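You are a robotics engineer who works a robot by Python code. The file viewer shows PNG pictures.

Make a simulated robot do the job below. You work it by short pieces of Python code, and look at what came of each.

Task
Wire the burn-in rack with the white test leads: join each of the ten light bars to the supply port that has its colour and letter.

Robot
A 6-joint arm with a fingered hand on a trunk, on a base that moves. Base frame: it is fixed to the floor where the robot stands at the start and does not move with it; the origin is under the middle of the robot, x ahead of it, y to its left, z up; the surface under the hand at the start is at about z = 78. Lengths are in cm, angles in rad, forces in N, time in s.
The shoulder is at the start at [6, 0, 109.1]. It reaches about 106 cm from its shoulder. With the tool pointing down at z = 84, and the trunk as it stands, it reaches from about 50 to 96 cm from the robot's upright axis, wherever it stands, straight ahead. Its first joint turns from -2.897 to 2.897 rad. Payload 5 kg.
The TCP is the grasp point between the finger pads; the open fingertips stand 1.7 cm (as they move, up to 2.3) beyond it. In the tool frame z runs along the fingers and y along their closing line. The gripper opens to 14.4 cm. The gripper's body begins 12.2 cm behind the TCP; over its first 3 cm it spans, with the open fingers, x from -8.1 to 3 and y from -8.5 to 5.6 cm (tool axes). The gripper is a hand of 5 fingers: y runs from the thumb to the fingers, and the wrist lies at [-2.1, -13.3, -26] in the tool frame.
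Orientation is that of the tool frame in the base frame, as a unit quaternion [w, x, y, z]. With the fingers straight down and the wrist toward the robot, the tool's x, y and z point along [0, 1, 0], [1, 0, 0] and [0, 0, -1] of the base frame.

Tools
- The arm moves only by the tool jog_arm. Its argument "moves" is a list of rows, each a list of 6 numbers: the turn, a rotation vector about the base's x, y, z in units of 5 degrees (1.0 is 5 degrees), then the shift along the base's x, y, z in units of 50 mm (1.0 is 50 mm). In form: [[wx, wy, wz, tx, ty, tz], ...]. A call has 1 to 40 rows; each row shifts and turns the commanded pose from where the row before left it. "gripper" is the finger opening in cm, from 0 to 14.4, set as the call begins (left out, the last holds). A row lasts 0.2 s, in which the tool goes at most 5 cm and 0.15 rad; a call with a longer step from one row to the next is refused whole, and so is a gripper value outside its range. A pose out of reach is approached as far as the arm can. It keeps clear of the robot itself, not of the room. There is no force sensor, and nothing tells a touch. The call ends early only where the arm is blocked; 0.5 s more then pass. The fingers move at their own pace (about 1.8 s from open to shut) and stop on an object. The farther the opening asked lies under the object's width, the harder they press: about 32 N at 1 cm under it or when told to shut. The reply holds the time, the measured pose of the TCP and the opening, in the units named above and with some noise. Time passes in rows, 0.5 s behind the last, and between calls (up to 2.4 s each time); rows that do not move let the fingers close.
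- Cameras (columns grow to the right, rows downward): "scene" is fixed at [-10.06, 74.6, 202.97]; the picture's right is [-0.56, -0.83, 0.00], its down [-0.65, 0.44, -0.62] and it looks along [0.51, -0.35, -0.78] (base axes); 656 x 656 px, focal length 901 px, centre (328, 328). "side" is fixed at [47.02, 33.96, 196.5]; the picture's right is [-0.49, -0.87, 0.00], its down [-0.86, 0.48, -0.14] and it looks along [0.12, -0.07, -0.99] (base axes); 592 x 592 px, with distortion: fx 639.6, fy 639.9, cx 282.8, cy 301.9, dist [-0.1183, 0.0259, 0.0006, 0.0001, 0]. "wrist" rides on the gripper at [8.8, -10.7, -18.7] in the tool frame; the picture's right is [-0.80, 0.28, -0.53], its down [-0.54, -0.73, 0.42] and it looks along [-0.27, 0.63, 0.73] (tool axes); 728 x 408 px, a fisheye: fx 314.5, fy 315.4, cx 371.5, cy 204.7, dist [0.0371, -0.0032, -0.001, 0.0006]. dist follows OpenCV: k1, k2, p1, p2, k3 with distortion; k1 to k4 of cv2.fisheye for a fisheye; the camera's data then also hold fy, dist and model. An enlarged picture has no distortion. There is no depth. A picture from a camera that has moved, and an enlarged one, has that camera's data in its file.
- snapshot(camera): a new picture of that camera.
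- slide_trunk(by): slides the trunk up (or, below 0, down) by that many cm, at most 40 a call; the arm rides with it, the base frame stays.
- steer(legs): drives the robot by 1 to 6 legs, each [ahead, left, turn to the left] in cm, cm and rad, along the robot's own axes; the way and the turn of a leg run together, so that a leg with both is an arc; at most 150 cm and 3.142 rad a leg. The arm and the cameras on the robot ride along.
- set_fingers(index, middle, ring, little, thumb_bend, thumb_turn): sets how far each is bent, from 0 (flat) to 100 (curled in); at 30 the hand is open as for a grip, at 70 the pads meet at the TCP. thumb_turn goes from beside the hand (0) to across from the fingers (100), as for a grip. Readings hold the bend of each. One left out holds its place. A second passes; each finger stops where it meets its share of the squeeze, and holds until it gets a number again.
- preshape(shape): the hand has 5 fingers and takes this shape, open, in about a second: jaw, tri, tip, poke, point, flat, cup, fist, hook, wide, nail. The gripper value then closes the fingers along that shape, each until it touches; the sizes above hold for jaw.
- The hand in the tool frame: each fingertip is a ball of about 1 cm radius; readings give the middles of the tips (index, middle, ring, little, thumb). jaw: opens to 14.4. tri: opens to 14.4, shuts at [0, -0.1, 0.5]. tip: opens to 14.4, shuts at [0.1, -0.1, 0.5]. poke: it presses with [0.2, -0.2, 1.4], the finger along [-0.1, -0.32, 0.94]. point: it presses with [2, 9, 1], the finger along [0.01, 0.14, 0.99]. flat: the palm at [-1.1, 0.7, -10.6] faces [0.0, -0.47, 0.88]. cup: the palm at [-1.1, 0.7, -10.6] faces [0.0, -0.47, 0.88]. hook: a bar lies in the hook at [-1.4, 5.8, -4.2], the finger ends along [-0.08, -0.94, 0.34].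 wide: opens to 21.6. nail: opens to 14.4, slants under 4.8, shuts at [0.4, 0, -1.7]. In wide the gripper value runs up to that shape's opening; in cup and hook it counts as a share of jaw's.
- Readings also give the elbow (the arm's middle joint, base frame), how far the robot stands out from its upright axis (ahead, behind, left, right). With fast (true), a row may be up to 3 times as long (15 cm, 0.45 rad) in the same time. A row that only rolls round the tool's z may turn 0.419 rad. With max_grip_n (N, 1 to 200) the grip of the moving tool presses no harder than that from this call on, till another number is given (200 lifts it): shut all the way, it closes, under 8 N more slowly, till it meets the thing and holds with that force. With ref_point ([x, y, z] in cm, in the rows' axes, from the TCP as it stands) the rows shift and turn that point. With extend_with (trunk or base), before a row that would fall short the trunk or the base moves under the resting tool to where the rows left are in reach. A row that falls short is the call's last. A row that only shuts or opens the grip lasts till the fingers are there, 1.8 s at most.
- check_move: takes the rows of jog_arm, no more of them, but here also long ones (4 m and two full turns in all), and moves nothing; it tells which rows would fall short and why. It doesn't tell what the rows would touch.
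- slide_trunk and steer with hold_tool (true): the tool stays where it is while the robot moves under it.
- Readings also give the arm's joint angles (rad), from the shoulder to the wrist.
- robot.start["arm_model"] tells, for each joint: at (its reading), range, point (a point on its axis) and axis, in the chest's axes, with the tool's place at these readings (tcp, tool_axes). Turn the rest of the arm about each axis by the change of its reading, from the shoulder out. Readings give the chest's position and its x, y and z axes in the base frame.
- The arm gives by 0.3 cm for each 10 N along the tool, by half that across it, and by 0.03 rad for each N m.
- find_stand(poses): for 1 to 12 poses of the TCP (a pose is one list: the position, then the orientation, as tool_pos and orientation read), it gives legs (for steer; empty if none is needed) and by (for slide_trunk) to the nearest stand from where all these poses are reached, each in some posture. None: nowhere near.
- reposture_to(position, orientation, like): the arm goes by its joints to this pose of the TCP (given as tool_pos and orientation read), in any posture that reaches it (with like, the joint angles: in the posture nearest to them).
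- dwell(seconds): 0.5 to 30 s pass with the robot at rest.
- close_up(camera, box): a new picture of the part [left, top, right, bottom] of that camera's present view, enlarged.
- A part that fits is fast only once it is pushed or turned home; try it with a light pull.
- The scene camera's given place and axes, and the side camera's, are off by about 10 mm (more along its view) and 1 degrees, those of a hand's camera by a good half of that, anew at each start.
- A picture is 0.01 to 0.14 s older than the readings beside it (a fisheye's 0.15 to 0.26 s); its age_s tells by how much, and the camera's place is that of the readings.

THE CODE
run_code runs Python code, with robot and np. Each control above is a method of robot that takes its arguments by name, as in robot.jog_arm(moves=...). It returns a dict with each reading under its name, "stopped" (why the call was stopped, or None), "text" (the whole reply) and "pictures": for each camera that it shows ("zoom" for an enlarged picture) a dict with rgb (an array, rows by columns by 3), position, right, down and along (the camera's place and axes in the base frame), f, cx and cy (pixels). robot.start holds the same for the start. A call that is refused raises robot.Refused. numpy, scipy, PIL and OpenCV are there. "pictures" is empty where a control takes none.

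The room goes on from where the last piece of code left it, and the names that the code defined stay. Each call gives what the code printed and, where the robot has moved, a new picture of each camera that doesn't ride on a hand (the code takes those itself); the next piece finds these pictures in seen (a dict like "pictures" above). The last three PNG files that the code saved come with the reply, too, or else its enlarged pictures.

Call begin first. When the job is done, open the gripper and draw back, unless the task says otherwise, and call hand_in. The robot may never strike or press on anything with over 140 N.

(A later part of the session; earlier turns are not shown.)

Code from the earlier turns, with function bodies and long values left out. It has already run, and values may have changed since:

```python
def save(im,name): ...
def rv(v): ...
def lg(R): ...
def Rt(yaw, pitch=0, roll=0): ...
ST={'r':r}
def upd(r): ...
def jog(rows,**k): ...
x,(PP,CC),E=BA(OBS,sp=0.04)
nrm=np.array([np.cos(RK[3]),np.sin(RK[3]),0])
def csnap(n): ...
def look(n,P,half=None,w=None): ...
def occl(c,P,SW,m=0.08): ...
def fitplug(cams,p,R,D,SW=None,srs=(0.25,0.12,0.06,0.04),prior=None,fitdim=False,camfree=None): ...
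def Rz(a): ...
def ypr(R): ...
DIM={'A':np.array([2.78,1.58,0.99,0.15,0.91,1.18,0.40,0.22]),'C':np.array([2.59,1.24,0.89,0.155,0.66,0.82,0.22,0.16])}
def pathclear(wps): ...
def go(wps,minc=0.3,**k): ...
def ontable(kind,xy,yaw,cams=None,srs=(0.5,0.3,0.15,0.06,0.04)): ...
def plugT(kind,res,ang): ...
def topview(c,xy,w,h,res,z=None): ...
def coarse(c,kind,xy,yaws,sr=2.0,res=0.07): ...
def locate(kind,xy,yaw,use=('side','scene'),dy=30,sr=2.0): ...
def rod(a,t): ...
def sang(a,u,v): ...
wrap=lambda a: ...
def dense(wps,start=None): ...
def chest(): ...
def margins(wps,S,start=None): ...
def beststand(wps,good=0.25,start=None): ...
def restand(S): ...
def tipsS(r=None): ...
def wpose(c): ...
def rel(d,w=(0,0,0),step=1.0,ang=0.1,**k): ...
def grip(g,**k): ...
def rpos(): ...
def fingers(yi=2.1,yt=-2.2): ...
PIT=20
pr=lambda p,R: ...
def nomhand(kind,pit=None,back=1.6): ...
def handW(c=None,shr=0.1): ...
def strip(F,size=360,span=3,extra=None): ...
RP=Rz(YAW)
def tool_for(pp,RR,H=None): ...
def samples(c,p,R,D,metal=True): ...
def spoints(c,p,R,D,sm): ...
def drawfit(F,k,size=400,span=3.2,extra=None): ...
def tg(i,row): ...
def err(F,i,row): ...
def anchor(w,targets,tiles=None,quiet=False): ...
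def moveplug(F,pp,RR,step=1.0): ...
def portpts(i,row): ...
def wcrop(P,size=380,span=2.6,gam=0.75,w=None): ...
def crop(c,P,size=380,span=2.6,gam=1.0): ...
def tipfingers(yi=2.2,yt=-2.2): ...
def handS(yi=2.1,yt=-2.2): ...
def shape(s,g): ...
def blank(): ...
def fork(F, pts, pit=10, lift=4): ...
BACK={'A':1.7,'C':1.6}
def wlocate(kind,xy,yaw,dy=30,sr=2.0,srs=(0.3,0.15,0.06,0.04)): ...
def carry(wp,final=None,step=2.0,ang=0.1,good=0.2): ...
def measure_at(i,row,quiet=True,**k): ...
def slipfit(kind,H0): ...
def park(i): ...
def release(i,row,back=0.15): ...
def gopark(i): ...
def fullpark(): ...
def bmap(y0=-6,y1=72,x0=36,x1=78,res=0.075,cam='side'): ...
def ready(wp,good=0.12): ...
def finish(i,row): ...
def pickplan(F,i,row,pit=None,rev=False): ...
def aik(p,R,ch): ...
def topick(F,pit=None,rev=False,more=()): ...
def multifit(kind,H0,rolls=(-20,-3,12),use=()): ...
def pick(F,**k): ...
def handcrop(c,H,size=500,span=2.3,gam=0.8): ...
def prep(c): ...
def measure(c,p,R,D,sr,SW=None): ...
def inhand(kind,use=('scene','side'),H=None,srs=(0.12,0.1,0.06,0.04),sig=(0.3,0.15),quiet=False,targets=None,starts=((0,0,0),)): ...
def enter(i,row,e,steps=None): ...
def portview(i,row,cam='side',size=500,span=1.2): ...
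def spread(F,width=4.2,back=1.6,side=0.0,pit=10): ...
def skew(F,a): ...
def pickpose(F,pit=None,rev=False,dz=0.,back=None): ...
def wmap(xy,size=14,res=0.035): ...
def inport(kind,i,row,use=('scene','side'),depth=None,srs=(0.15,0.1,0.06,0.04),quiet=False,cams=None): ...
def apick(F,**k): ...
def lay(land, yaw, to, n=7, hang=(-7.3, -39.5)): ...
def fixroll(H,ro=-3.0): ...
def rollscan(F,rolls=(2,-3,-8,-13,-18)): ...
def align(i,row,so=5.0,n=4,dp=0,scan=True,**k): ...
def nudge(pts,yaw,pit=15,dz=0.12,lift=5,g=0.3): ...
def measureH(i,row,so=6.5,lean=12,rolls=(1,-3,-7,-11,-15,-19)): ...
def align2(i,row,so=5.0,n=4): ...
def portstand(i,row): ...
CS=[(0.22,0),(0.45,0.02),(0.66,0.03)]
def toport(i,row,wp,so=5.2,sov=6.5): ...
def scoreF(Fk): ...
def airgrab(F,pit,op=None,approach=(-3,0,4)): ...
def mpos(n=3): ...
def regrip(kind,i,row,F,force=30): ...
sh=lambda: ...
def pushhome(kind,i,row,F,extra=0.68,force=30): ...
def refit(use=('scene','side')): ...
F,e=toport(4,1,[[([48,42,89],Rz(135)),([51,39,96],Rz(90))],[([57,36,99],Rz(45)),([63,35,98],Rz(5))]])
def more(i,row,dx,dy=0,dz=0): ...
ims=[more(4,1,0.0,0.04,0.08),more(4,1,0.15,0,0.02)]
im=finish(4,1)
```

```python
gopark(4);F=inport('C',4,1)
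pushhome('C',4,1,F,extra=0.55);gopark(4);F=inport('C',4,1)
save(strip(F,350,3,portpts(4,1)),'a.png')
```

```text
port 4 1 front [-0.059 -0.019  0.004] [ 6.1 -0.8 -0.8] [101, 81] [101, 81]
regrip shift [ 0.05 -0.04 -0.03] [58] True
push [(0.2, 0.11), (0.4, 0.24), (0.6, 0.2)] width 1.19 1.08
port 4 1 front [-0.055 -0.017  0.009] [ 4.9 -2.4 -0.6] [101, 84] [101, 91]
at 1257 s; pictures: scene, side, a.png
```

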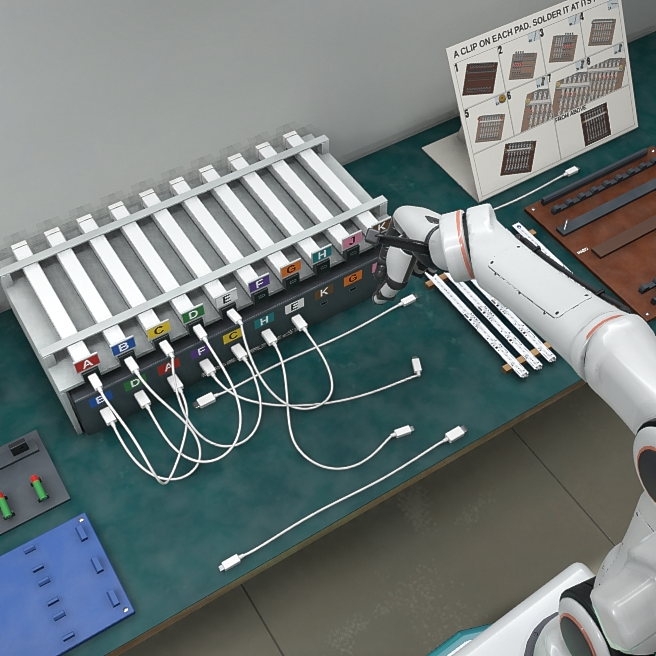

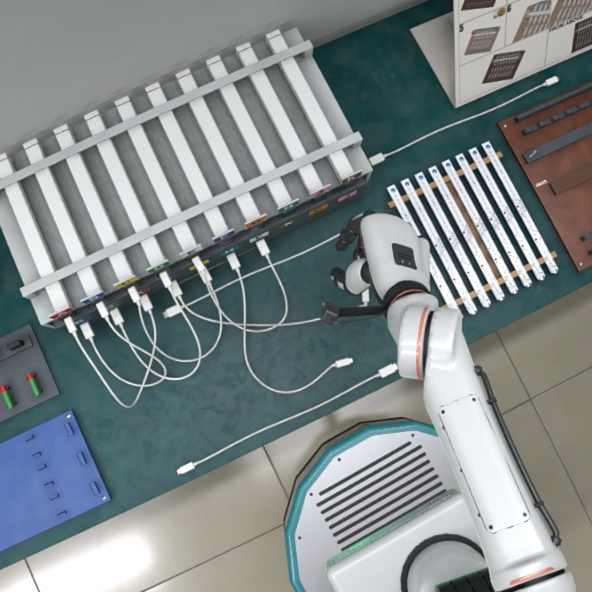

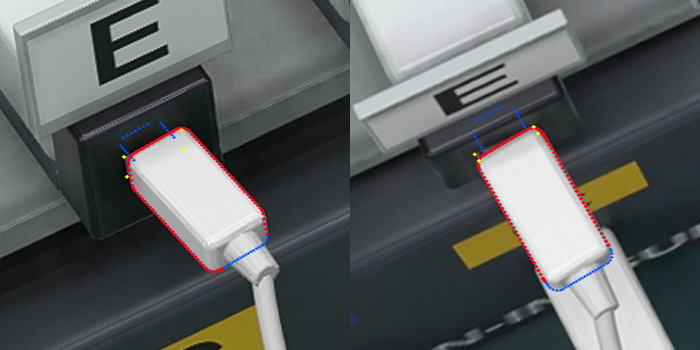

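```python
def seen_in(kind,i,row,F0):
    P=PP[i,row];w=csnap('wrist');c=look('wrist',P-nrm*1.2,w=w);s=look('side',P-nrm*1.2);SW=handW(c);best=None
    for yw in (5,0,-5):
        R=RP@Rz(yw);F=fitplug([c,s],P-nrm*0.03,R,DIM[kind],SW=SW,srs=(0.15,0.1,0.06,0.04),camfree=[0.08,0.01],prior=lambda p,R:np.r_[(RP.T@(p-P))/[0.1,0.04,0.02],lg(RP.T@R)/[0.03,0.04,0.2]]);F['score']=scoreF(F)
        if best is None or F['score']>best['score']: best=F
    print('  plug',(RP.T@(best['p']-P)).round(3),ypr(RP.T@best['R']),best['n'],'w',ST['r']['grip_width']);return np.vstack([drawfit(best,k,260,2.2) for k in range(2)])
regrip('C',4,1,F);p0=mpos();ims=[seen_in('C',4,1,F)]
for dd in ([0.1,0.2,0],[0.3,0.1,0],[0.2,0,0],[-0.5,-0.05,0]):
    rel(RP@dd,step=0.1);print(dd,(RP.T@(mpos()-p0)).round(2));ims.append(seen_in('C',4,1,F))
save(np.hstack(ims),'a.png')
```

```text
regrip shift [ 0.22 -0.06 -0.03] [50] True
  plug [-0.033 -0.033  0.005] [ 6.1  2.2 -0.7] [40, 38] w 0.63
[0.1, 0.2, 0] [ 0.08  0.06 -0.05]
  plug [-0.028 -0.019  0.002] [6.1 3.  1. ] [38, 37] w 0.61
[0.3, 0.1, 0] [0.18 0.13 0.06]
  plug [-0.01  -0.015  0.005] [5.7 4.2 0.9] [41, 35] w 0.55
[0.2, 0, 0] [0.17 0.2  0.04]
  plug [-0.015 -0.022  0.003] [ 5.9  2.8 -0.4] [38, 31] w 0.55
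[-0.5, -0.05, 0] [ 0.18  0.24 -0.05]
  plug [-0.011 -0.003 -0.002] [4.8 1.9 1.3] [40, 36] w 0.59
at 1272 s; pictures: scene, side, a.png
```

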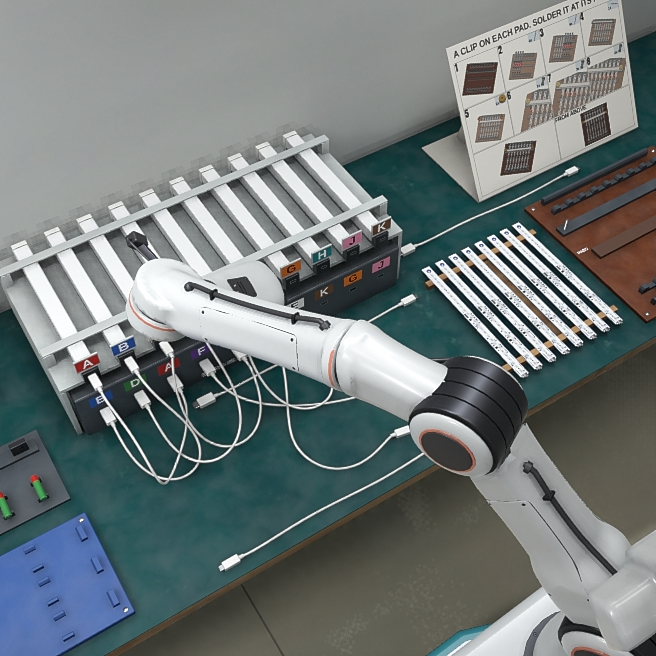

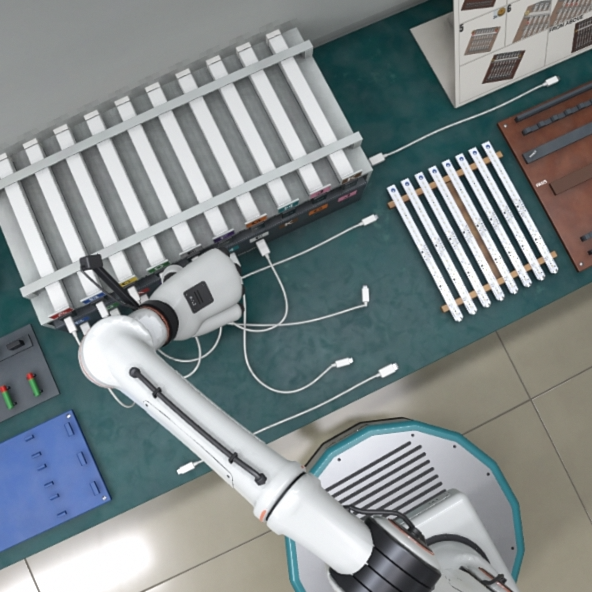

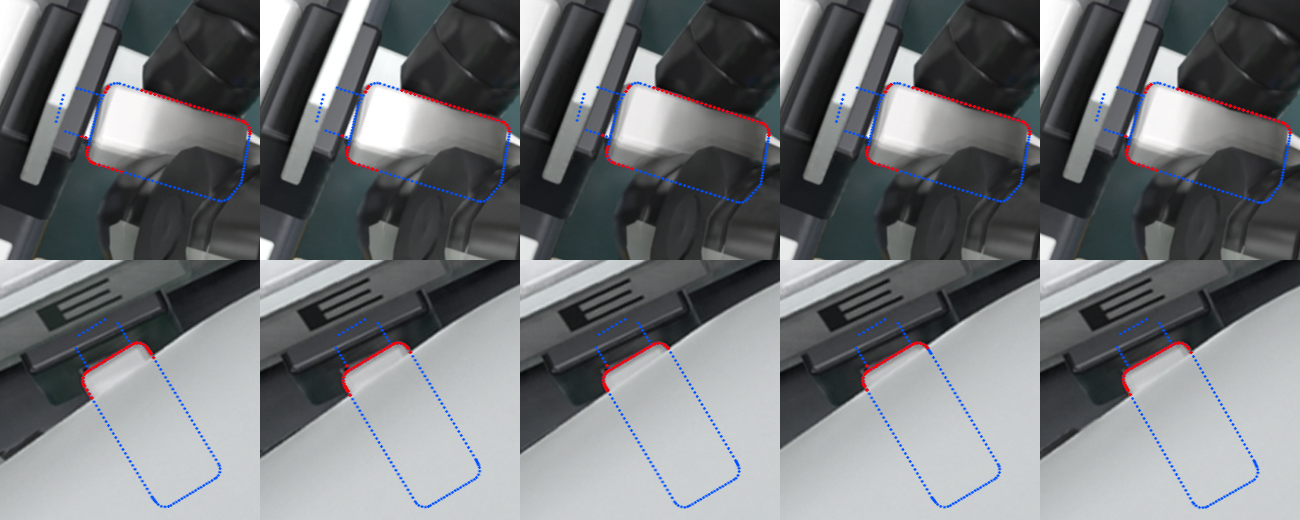

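```python
ims=[]
for dd in ([0.15,0.2,0],[0.1,0.2,0]):
    rel(RP@dd,step=0.1);print(dd,(RP.T@(mpos()-p0)).round(2));ims.append(seen_in('C',4,1,F))
save(np.hstack(ims),'a.png');print(ST['r']['fingertips'])
```

```text
[0.15, 0.2, 0] [ 0.18  0.28 -0.02]
  plug [-0.014 -0.001 -0.002] [3.8 0.7 0.9] [36, 34] w 0.59
[0.1, 0.2, 0] [0.15 0.51 0.08]
  plug [0.018 0.027 0.   ] [0.2 0.6 0.1] [34, 32] w 0.59
[[0.14, 1.37, 0.54], [-1.15, -0.3, -8.34], [-3.58, -0.64, -9.31], [-5.22, -0.78, -9.92], [0.01, -1.22, 0.36]]
at 1274 s; pictures: scene, side, a.png
```

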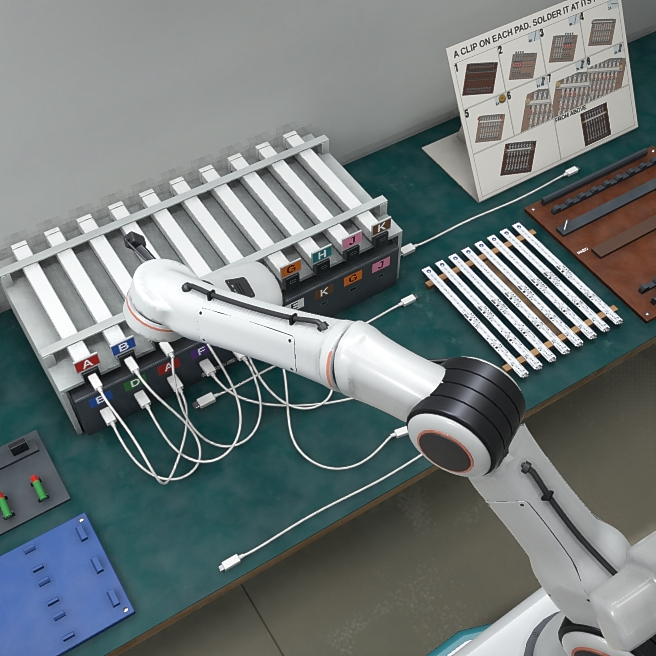

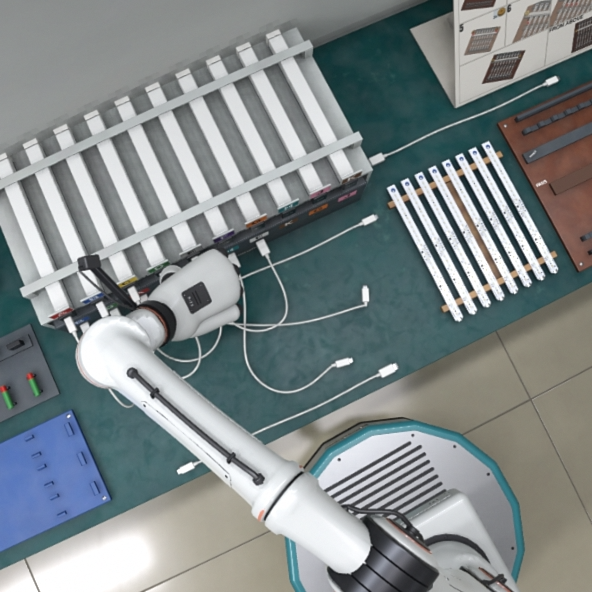

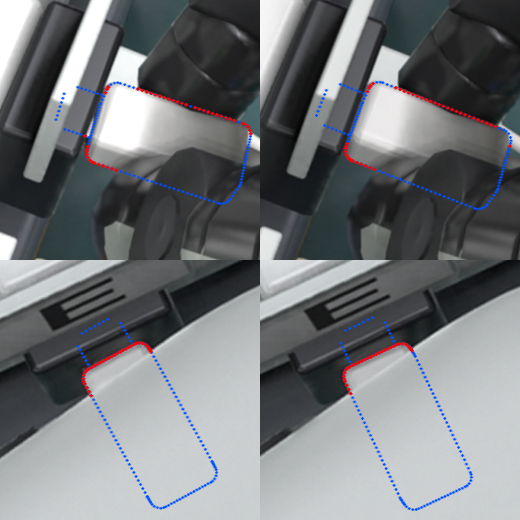

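```python
rel(RP@[0.25,0,0],step=0.1);seen_in('C',4,1,F);rel(RP@[-0.35,-0.05,0],step=0.1);seen_in('C',4,1,F)
grip(DIM['C'][1]+1.2);jog([[0.]*6]);seen_in('C',4,1,F)
rel([0,0,3],step=0.8);rel(-nrm*4+[0,0,2],step=1.5);gopark(4);F=inport('C',4,1)
save(strip(F,350,3,portpts(4,1)),'a.png')
```

```text
plug [ 0.017  0.024 -0.   ] [ 0.2 -0.5 -0.2] [30, 29] w 0.56
  plug [ 0.017  0.023 -0.001] [ 0.1 -0.6 -0.8] [29, 32] w 0.55
  plug [0.02  0.028 0.002] [0.8 0.5 0.1] [50, 25] w 2.56
port 4 1 front [0.011 0.031 0.004] [-0.3 -2.3  1. ] [102, 98] [102, 104]
at 1282 s; pictures: scene, side, a.png
```

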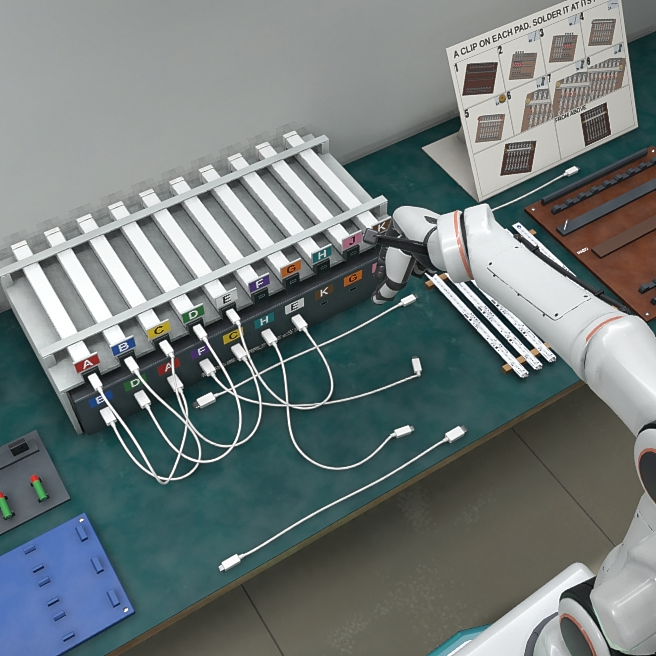

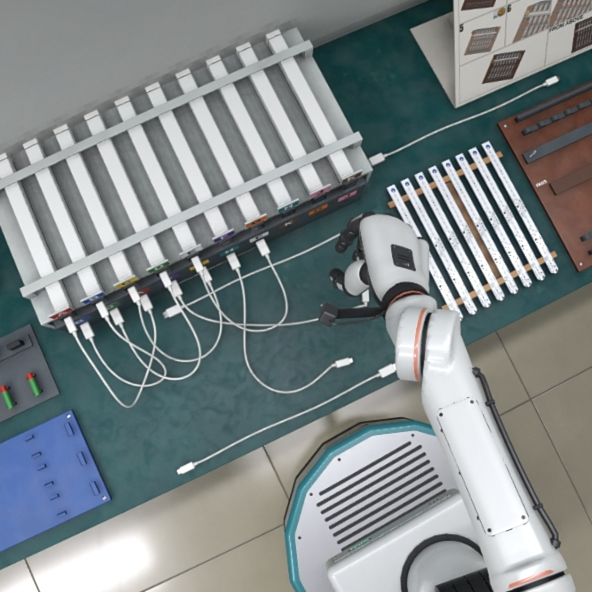

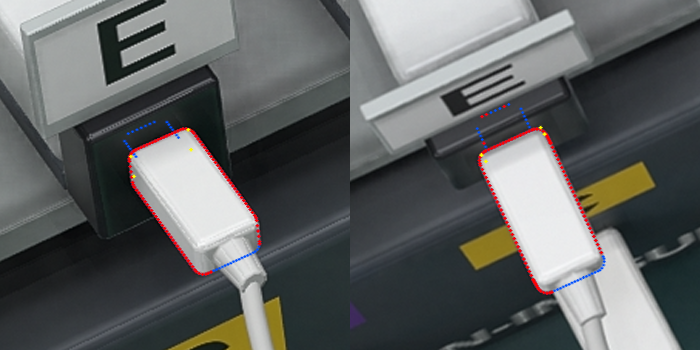

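```python
def seen_in(kind,i,row,F0=None,d0=0.03,show=True):
    P=PP[i,row];w=csnap('wrist');c=look('wrist',P-nrm*1.2,w=w);s=look('side',P-nrm*1.2);SW=handW(c);best=None
    for d_ in sorted({0.02,d0,d0/2} if d0>0.15 else {d0}):
      for yw in (5,0,-5):
        R=RP@Rz(yw);F=fitplug([c,s],P-nrm*d_,R,DIM[kind],SW=SW,srs=(0.15,0.1,0.06,0.04),camfree=[0.08,0.01],prior=lambda p,R:np.r_[(RP.T@(p-P)+[d_,0,0])/[0.12,0.04,0.02],lg(RP.T@R)/[0.03,0.04,0.2]]);F['score']=scoreF(F)
        if best is None or F['score']>best['score']: best=F
    ST['seen']=(RP.T@(best['p']-P),ypr(RP.T@best['R']),best['n'])
    if show: print('  plug',ST['seen'][0].round(3),ST['seen'][1],best['n'],'w',ST['r']['grip_width'])
    return np.vstack([drawfit(best,k,200,2.2) for k in range(2)])
def pushhome(kind,i,row,F,extra=0.5,force=30,hold=False):
    D=DIM[kind];gap=max(0,-(RP.T@(F['p']-PP[i,row]))[0]);Gq=F['p']-F['R'][:,0]*BACK[kind]
    regrip(kind,i,row,F,force);off=RP.T@(Gq-PP[i,row]);off[0]=-0.05;off[1]-=0.1
    rel(-RP@off,step=0.12);p0=mpos();x=0;y=0;log=[];ims=[]
    while x<gap+extra-0.01:
        s=min(0.25,gap+extra-x);rel(nrm*s,step=0.1);x+=s;m=float((mpos(1)-p0)@nrm);log.append((round(float(x),2),round(m,2)))
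        if x-m>0.55: break
    print('push',log)
    for it in range(6):
        ims.append(seen_in(kind,i,row,d0=0.03 if it else max(0.03,gap*0.5)));e,a,n=ST['seen']
        if abs(a[0])<1.6 or n[0]<18 or abs(y)>0.75: break
        s=np.sign(a[0])*min(0.2,0.06+0.035*abs(a[0]));rel(RP@[0,s,0],step=0.1);y+=s
    rel(nrm*0.2,step=0.1);x+=0.2;m=float((mpos()-p0)@nrm);ims.append(seen_in(kind,i,row));print('last',round(x,2),round(m,2),'side shift',round(y,2))
    rel(-nrm*max(0,x-m-0.12),step=0.15);ST['ims']=np.hstack(ims)
    if not hold: letgo(kind)
def letgo(kind):
    grip(DIM[kind][1]+1.2);rel([0,0,3],step=0.8);rel(-nrm*4+[0,0,2],step=1.5)
fullpark()
F=locate('C',(54.5,11),-25);F['kind']='C'
topick(F);Fh=apick(F);print(ST['r']['grip_width'],rpos());Fh=refit()
save(strip(Fh,400,2.3),'a.png')
```

```text
[(0.88, array([54.5 , 11.21]), np.int64(-30)), (0.88, array([54.5 , 11.21]), np.int64(-30))]
C front [55.642 10.573 78.33 ] [-27.8  -0.4   1. ] [109, 117] [124, 117]
skew 0 (8.28, 82)
hover fit [0.037 0.053 0.052] [-27.8  -0.1  -0. ] [72] [72]
down: aim 77.5 read 77.42 77.42
width 0.87 0.47
in hand [ 1.596 -0.067 -0.217] ypr [  3.9  -1.1 -20.9] pinch [-1.697 -0.288  0.892] [50] [74]
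refit [ 1.641 -0.266 -0.306] [ 5.5  2.  -1.5] [52] [56]
0.47 [54.33 11.37 80.25]
refit [ 1.592 -0.196 -0.183] [ 3.7 -1.4 -3.3] [73, 44] [79, 63] 104
at 1301 s; pictures: scene, side, a.png
```

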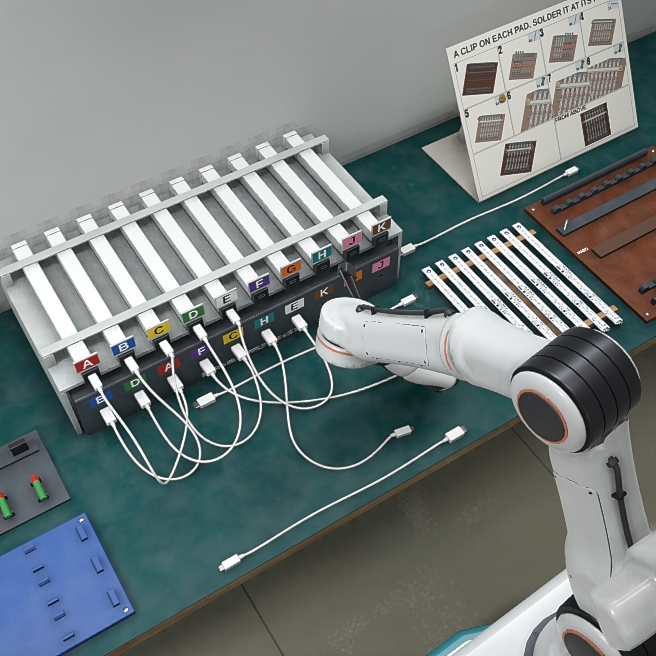

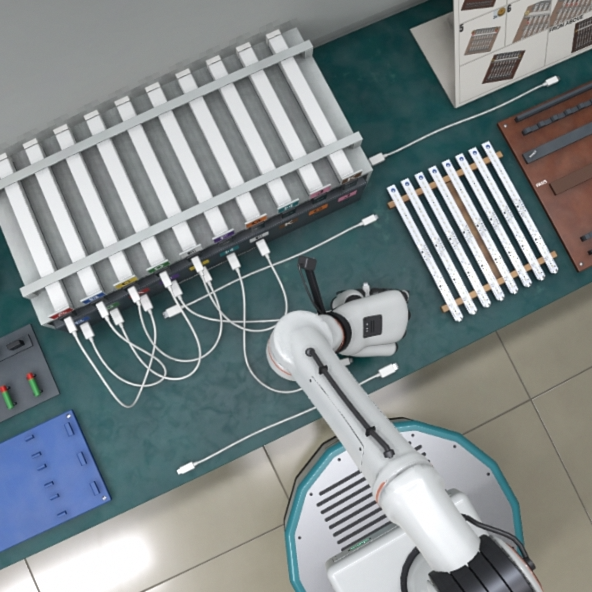

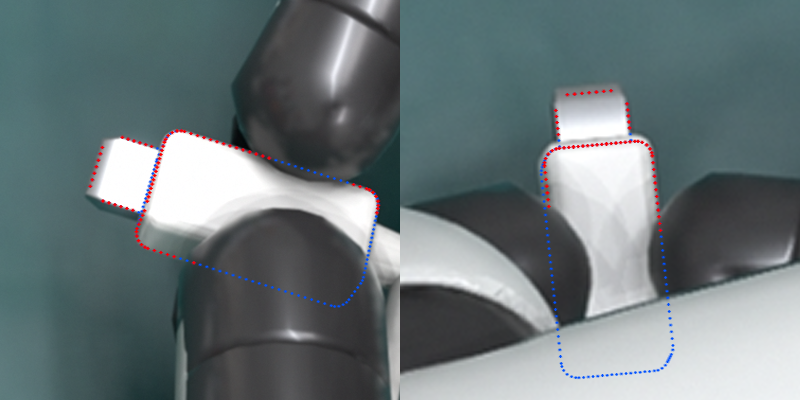

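```python
carry([([52,14,84],Rz(-45)),([47,21,85],Rz(-55)),([46,26,87],Rz(-50))])
im=bmap(0,55,38,76,0.07,'scene')
F,e=toport(5,1,[[([54,28,94],Rz(-25)),([62,29.5,96],Rz(-5))]]);save(im,'a.png')
```

```text
tip [-5.834  0.053  0.658] [0.6 8.6 1. ] in hand [ 1.506 -0.242 -0.01 ] [ 3.9 -4.7 -2. ] anch 4 [55, 46] [66, 66] sd [0.006 0.015 0.035]
rollscan [77, 82, 74, 68, 59, 58] [ 1.504 -0.243 -0.013] [ 3.8 -4.9 -3. ] [56, 49]
tip [-4.486 -0.167  0.012] [-1.3  1.   0.2] in hand [ 1.54  -0.226  0.013] [ 2.6 -3.6 -2.8] anch 3 [58, 54] [60, 62] sd [0.004 0.01  0.022]
tip [-4.572 -0.001  0.039] [0.2 0.4 0. ] in hand [ 1.552 -0.243 -0.012] [ 2.8 -3.2 -2.9] anch 4 [55, 64] [61, 66] sd [0.004 0.01  0.022]
at 1312 s; pictures: scene, side, c.png, a.png
```

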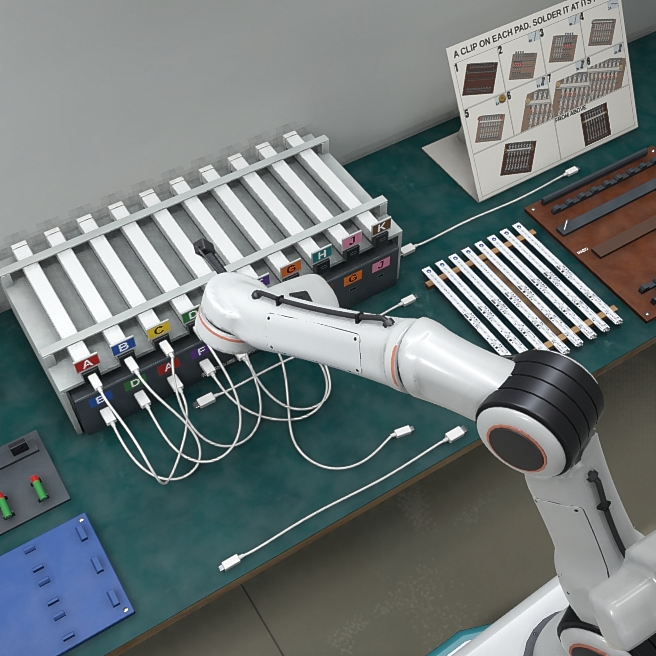

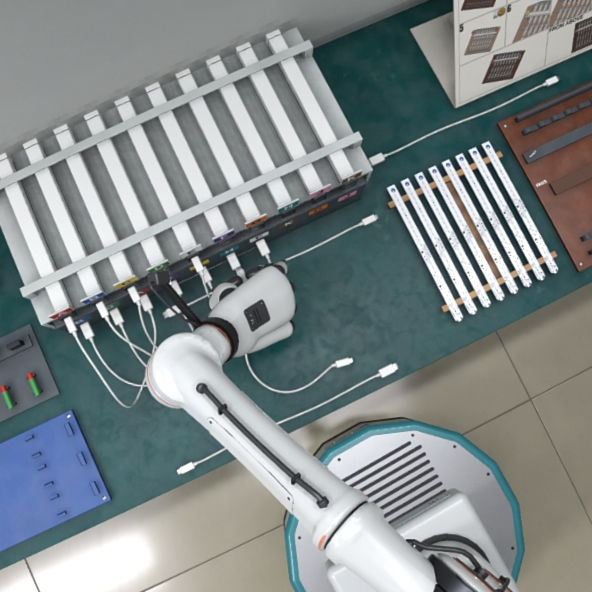

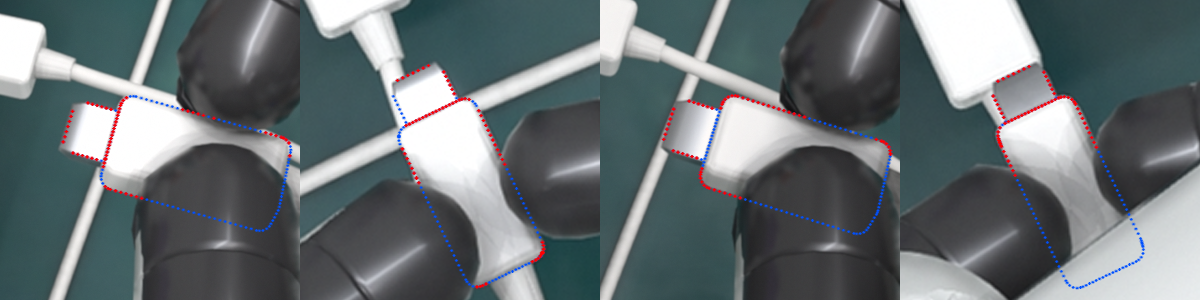

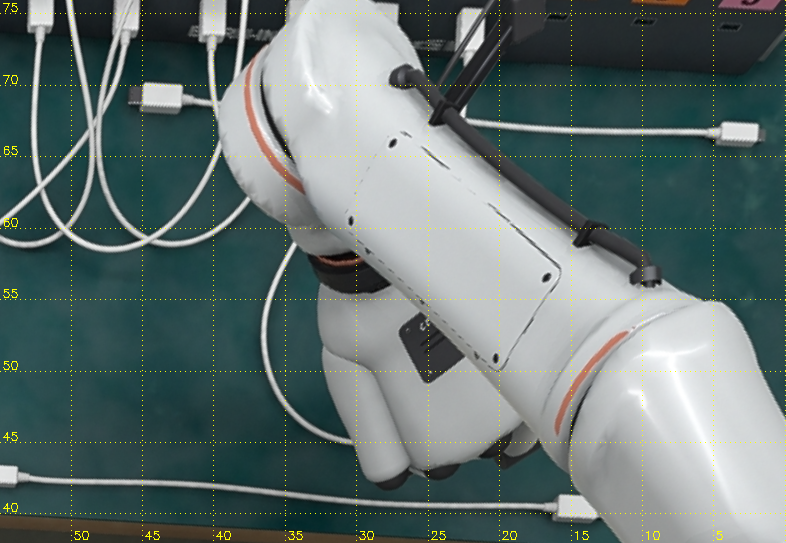

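```python
Fs=rollscan(F,(5,1,-3,-7,-11,-15));print([round(k['score']) for k in Fs])
Fb=max(Fs,key=lambda k:k['score']);ro=ypr(Rt(0,PIT)@Fb['H'][1])[2];print(ro,err(Fb,5,1))
if abs(ro+3)<4.5:
    im,e2=enter(5,1,e,steps=[(0.22,0.02),(0.45,0.05),(0.66,0.04)]);save(im,'a.png')
```

```text
[80, 85, 87, 97, 95, 80]
-7.1 (array([-4.569, -0.006,  0.042]), array([ 0.6,  1.7, -4.2]))
aim 0.22 hand [0.33 0.15 0.19] tip [-0.07  0.12 -0.3 ] [ 1.2 -3.4 -2.5] slip [0.11 0.01 0.22] [57] 0.53
aim 0.45 hand [0.51 0.02 0.25] tip [ 0.02  0.09 -0.28] [ 3.  -2.5 -2. ] slip [ 0.33 -0.01  0.24] [27] 0.47
aim 0.66 hand [ 0.64 -0.05  0.38] tip [0.06 0.05 0.36] [3.9 6.4 0.4] slip [0.69 0.   0.07] [23] 0.47
at 1317 s; pictures: scene, side, a.png
```

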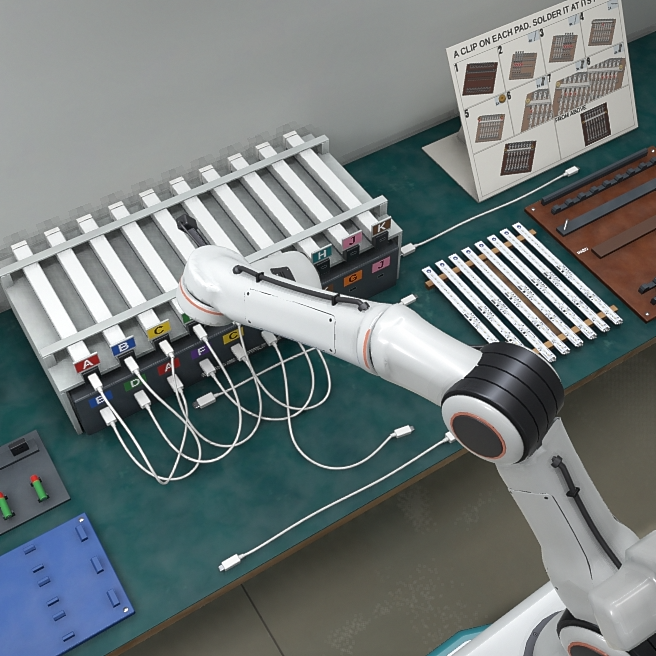

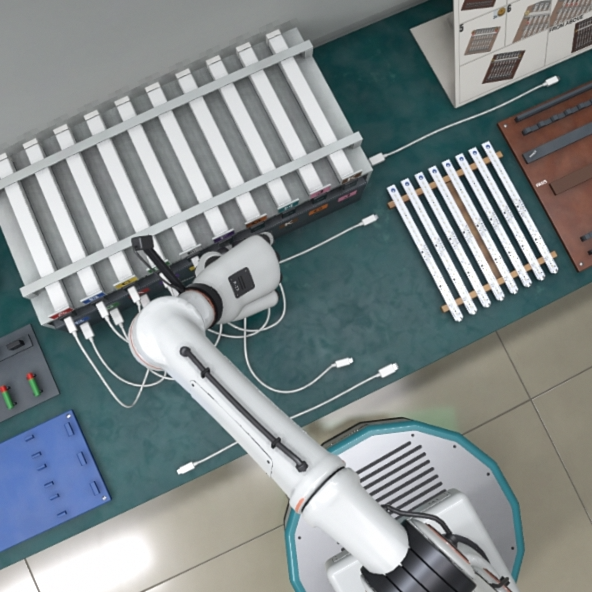

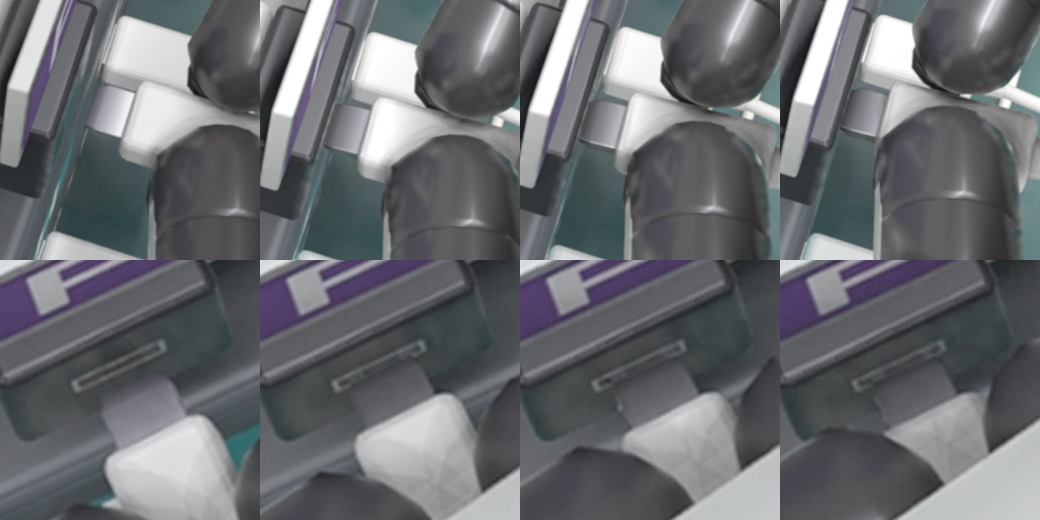

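```python
rel(-nrm*1.0,step=0.2);rel(-nrm*4.5+[0,0,1],step=0.7);print(ST['r']['grip_width'])
def refit2(dps=(0,-10,-20,-30),dxs=(0,-0.25,-0.5),dzs=(0,-0.2,-0.4),ros=(-3,-12),use=('side','scene')):
    kind=ST['kind'];w=csnap('wrist');pt,Rt_=wpose(w);H0=nomhand(kind,PIT,BACK[kind]);p=pt+Rt_@H0[0]
    c=look('wrist',p-Rt_@H0[1][:,0]*0.3,w=w);SW=handW(c);cams=[c];R=Rt_@H0[1]
    for n in use:
        k=look(n,p-R[:,0]*0.8)
        if not occl(k,np.array([p+R[:,0]*0.5,p-R[:,0]*0.2+R[:,1]*.7,p-R[:,0]*0.2-R[:,1]*.7]),SW).all(): cams.append(k)
    out=[]
    for dx in dxs:
      for dz in dzs:
        for dp in dps:
          for ro in ros:
            R1=R@rv([0,0,0.04])@rv([0,-np.radians(dp),0])@rv([np.radians(ro),0,0]);p1=p+R@[-1.6,0.1,dz]+R1@[1.6+dx,0,0]
            Fk=fitplug(cams,p1,R1,DIM[kind],SW=SW,prior=lambda pp,RR:np.r_[(pp-p1)/0.15,lg(R1.T@RR)/[0.06,0.1,0.1]],camfree=[0]+[0.07]*(len(cams)-1),srs=(0.15,0.1,0.06,0.04));Fk['score']=scoreF(Fk);Fk['H']=(Rt_.T@(Fk['p']-pt),Rt_.T@Fk['R']);out.append(Fk)
    out.sort(key=lambda k:-k['score'])
    for F in out[:4]: print('refit',F['H'][0],ypr(Rt(0,PIT)@F['H'][1]),F['n'],F['nt'],round(F['score']))
    F=out[0];F['kind']=kind;F['tool']=(pt,Rt_);ST['H']=F['H'];return F
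rel([0,0,0],lg(RP@rv([0,-0.25,0])@RP.T),ang=0.06);upd(robot.dwell(seconds=0.5))
Fh=refit2();save(strip(Fh,450,2.3),'a.png')
```

```text
0.44
refit [ 0.898 -0.16   0.054] [ 2.3 -7.  -6. ] [73, 67] [78, 72] 115
refit [ 0.878 -0.135  0.094] [ 2.3 -7.2 -6.7] [71, 65] [78, 85] 113
refit [ 0.878 -0.137  0.096] [ 2.3 -7.1 -5.6] [70, 66] [78, 87] 113
refit [ 0.92  -0.18   0.013] [ 2.4 -6.6 -6.5] [71, 66] [77, 87] 113
at 1322 s; pictures: scene, side, a.png
```

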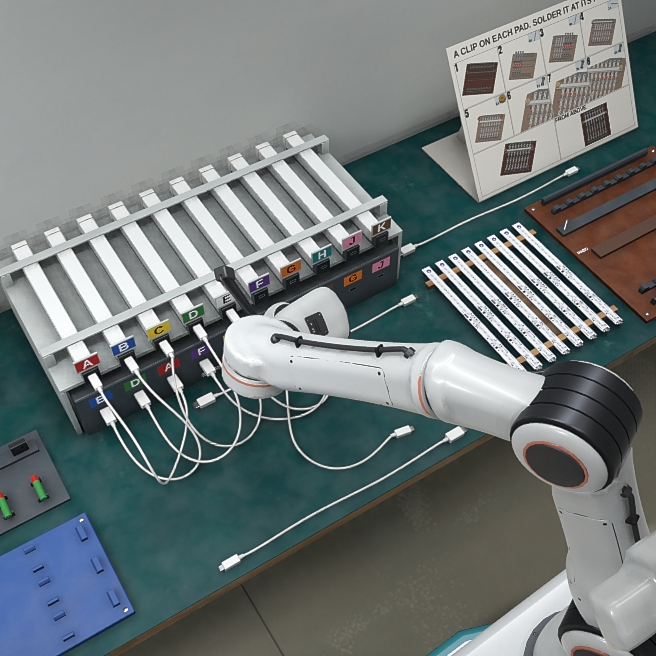

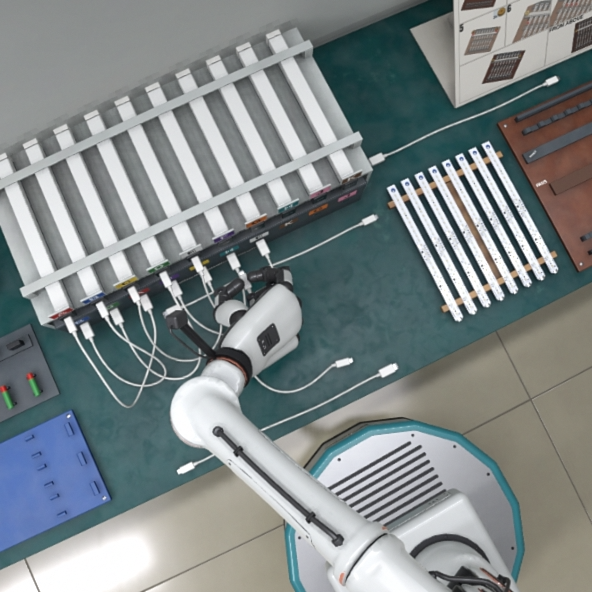

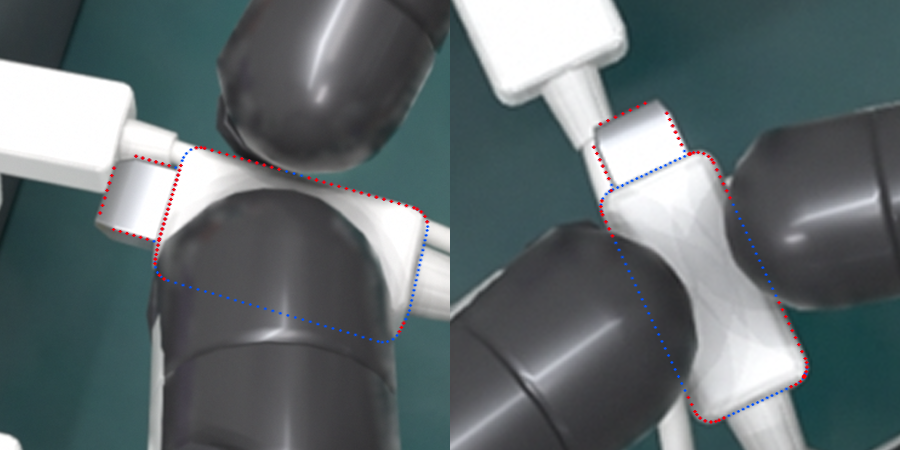

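```python
F,e=align2(5,1,so=4.0)
Fs=rollscan(F,(1,-3,-7,-11,-15));print([round(k['score']) for k in Fs],[err(k,5,1)[0].round(2) for k in Fs])
save(strip(F,450,2.3),'c.png')
```

```text
tip [-3.433  0.038 -0.117] [ 3.4 -0.6  0.1] in hand [ 0.864 -0.248  0.097] [ 5.7 -7.9 -5.4] anch 4 [79, 47] [81, 47] sd [0.003 0.009 0.021]
tip [-3.371 -0.085  0.004] [-1.6  0.2  0.3] in hand [ 0.854 -0.212  0.069] [ 4.2 -7.7 -5.2] anch 4 [83, 51] [84, 57] sd [0.003 0.009 0.021]
tip [-3.322 -0.004  0.029] [-0.   0.2  0.4] in hand [ 0.853 -0.209  0.071] [ 4.2 -7.7 -5.1] anch 4 [82, 47] [84, 52] sd [0.003 0.009 0.021]
[103, 106, 100, 92, 90] [array([-3.31,  0.01,  0.03]), array([-3.32,  0.  ,  0.03]), array([-3.32, -0.01,  0.02]), array([-3.32, -0.03,  0.01]), array([-3.32, -0.03,  0.02])]
at 1326 s; pictures: scene, side, c.png
```

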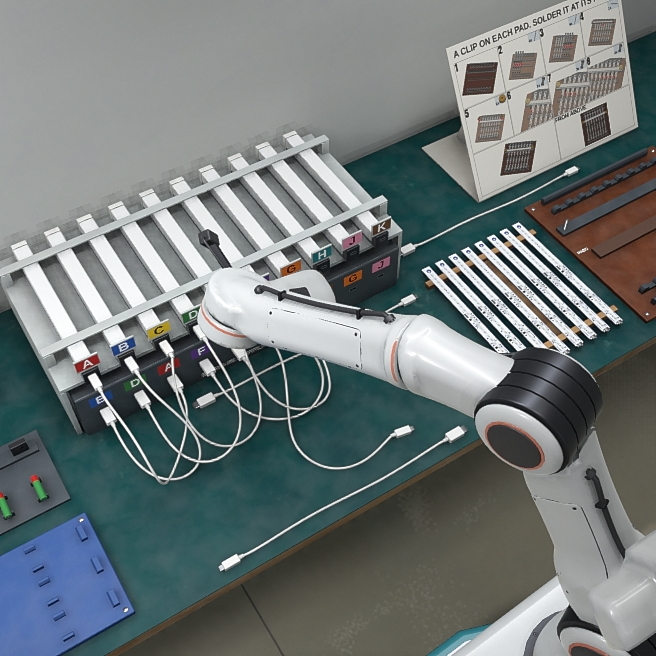

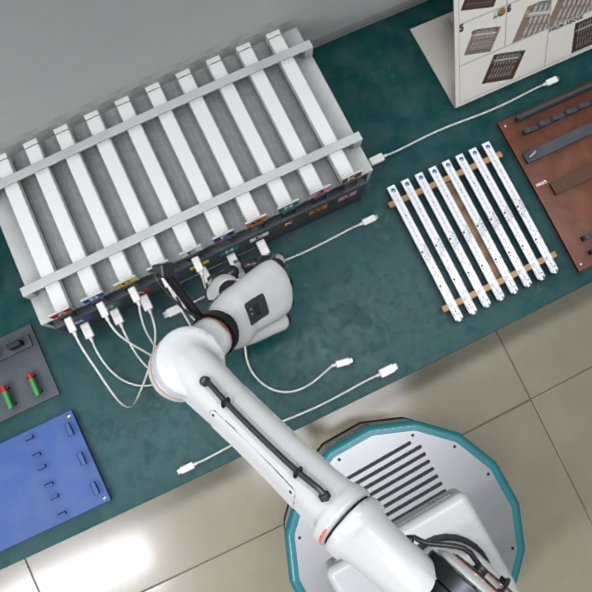

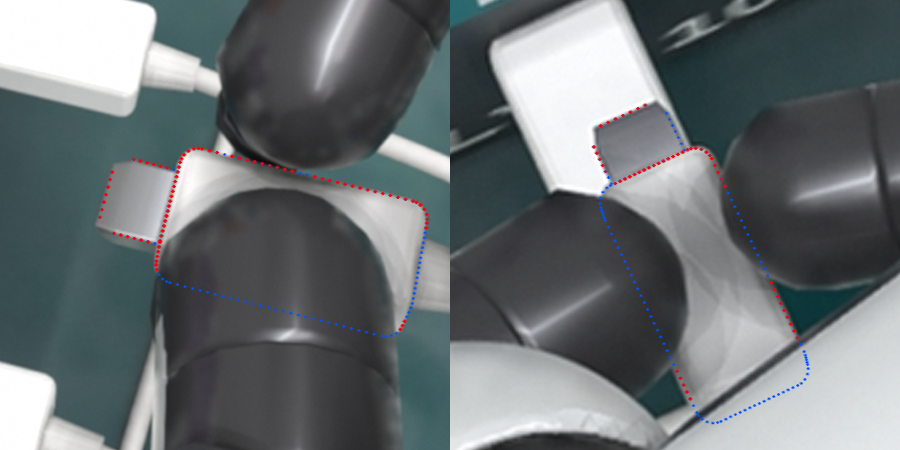

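```python
H0=ST['H'];Fs_=slipfit('C',H0);print('slip now',Fs_['slip'].round(2),Fs_['n'])
rel(RP@np.array([-0.4-e[0],-e[1]*0.8,-e[2]*0.8]),step=0.7);ST['x']=-0.4
F2,e2,a2=measure_at(5,1,sig=(0.08,np.array([0.03,0.06,0.03])),srs=(0.1,0.06,0.04),scene=True,quiet=False)
Fs_=slipfit('C',H0);print('slip now',Fs_['slip'].round(2),Fs_['n'])
save(np.hstack([strip(F2,450,2.0,portpts(5,1)),crop(look('side',PP[5,1]),PP[5,1]-nrm*0.3,450,1.0,0.6)]),'a.png')
```

```text
slip now [ 0.04 -0.01 -0.07] [59]
anchor [] res None shift [0. 0. 0.] [0. 0. 0.]
in hand [ 0.82  -0.188  0.119] ypr [ 4.  -8.6 -3.5] pinch [-1.293 -0.197  1.362] [73, 35] [76, 50]
tip [-0.404  0.029  0.059] [-0.1 -0.8  1.9] in hand [ 0.82  -0.188  0.119] [ 4.  -8.6 -3.5] anch 0 [73, 35] [76, 50] sd [0.004 0.02  0.048]
slip now [-0.01 -0.01 -0.06] [39]
at 1328 s; pictures: scene, side, a.png
```

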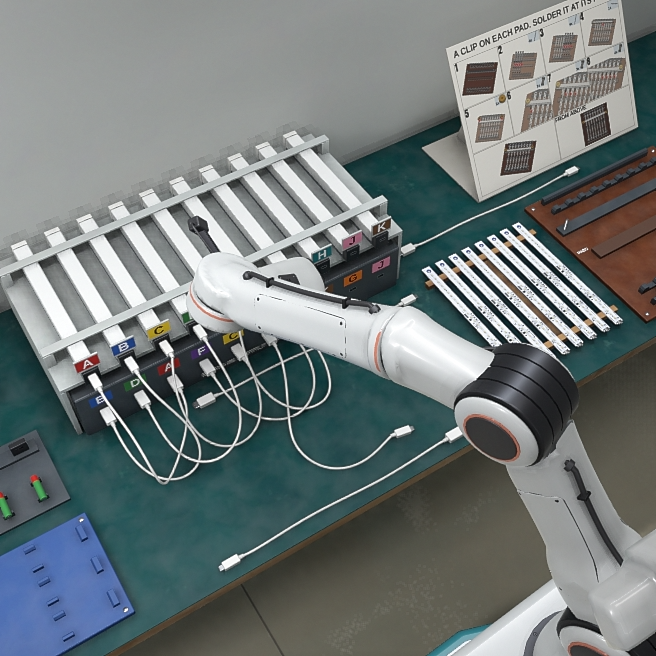

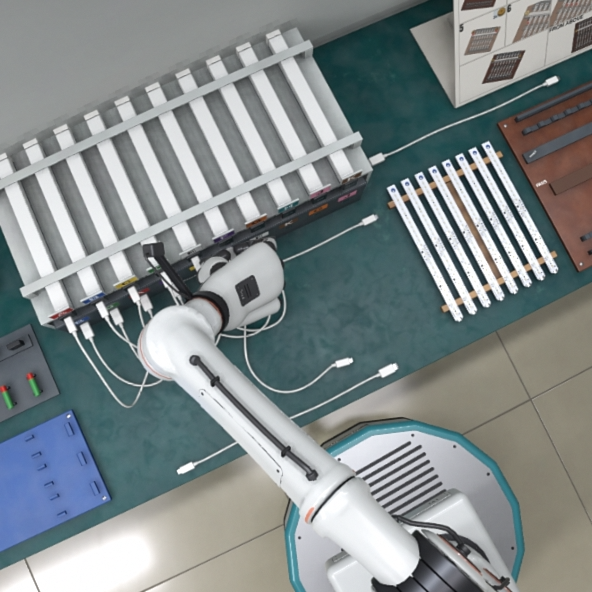

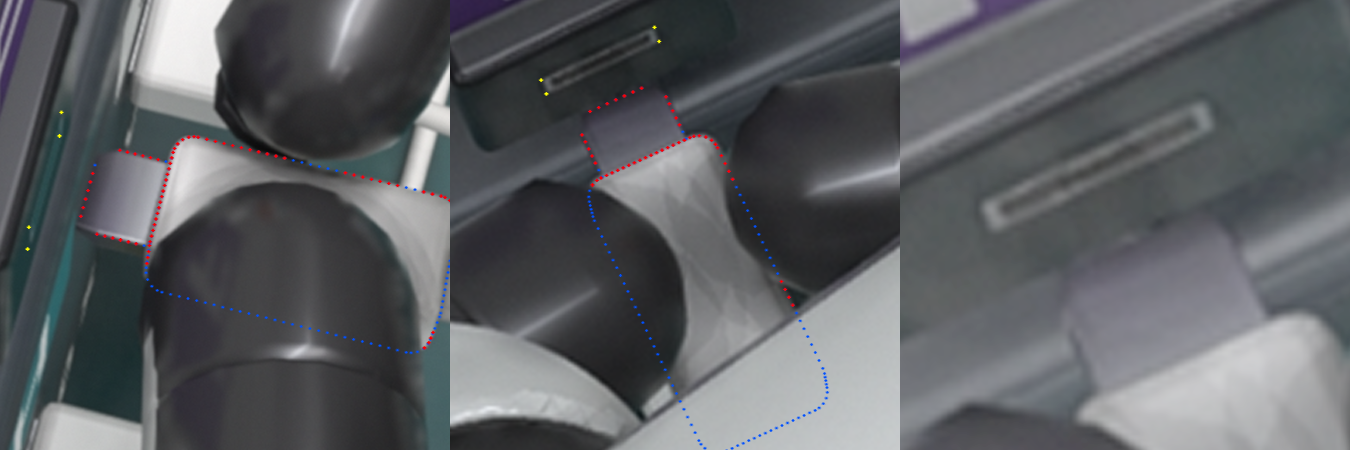

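```python
def more(i,row,dx,dy=0,dz=0,size=330):
    rel(RP@[dx,dy,dz],step=0.1);ST['x']+=dx
    F=slipfit(ST['kind'],ST['H']);e2,a2=err(F,i,row);print('aim',round(ST['x'],2),'tip',e2.round(2),a2,'slip',F['slip'].round(2),F['n'],ST['r']['grip_width'])
    return np.vstack([wcrop(PP[i,row]-nrm*1.1,size,2.0),crop(look('side',PP[i,row]),PP[i,row]-nrm*0.3,size,1.0,0.6)])
ims=[more(5,1,0.3,0,0.07),more(5,1,0.15),more(5,1,0.13)]
save(np.hstack(ims),'a.png')
```

```text
aim -0.1 tip [-0.06  0.19  0.11] [-0.1 -1.1  1. ] slip [-0.03 -0.01 -0.03] [39] 0.46
aim 0.05 tip [0.05 0.11 0.22] [0.9 0.5 1. ] slip [0.02 0.02 0.02] [54] 0.47
aim 0.18 tip [0.16 0.15 0.16] [3.  0.1 0.7] slip [0.03 0.03 0.02] [48] 0.49
at 1330 s; pictures: scene, side, a.png
```

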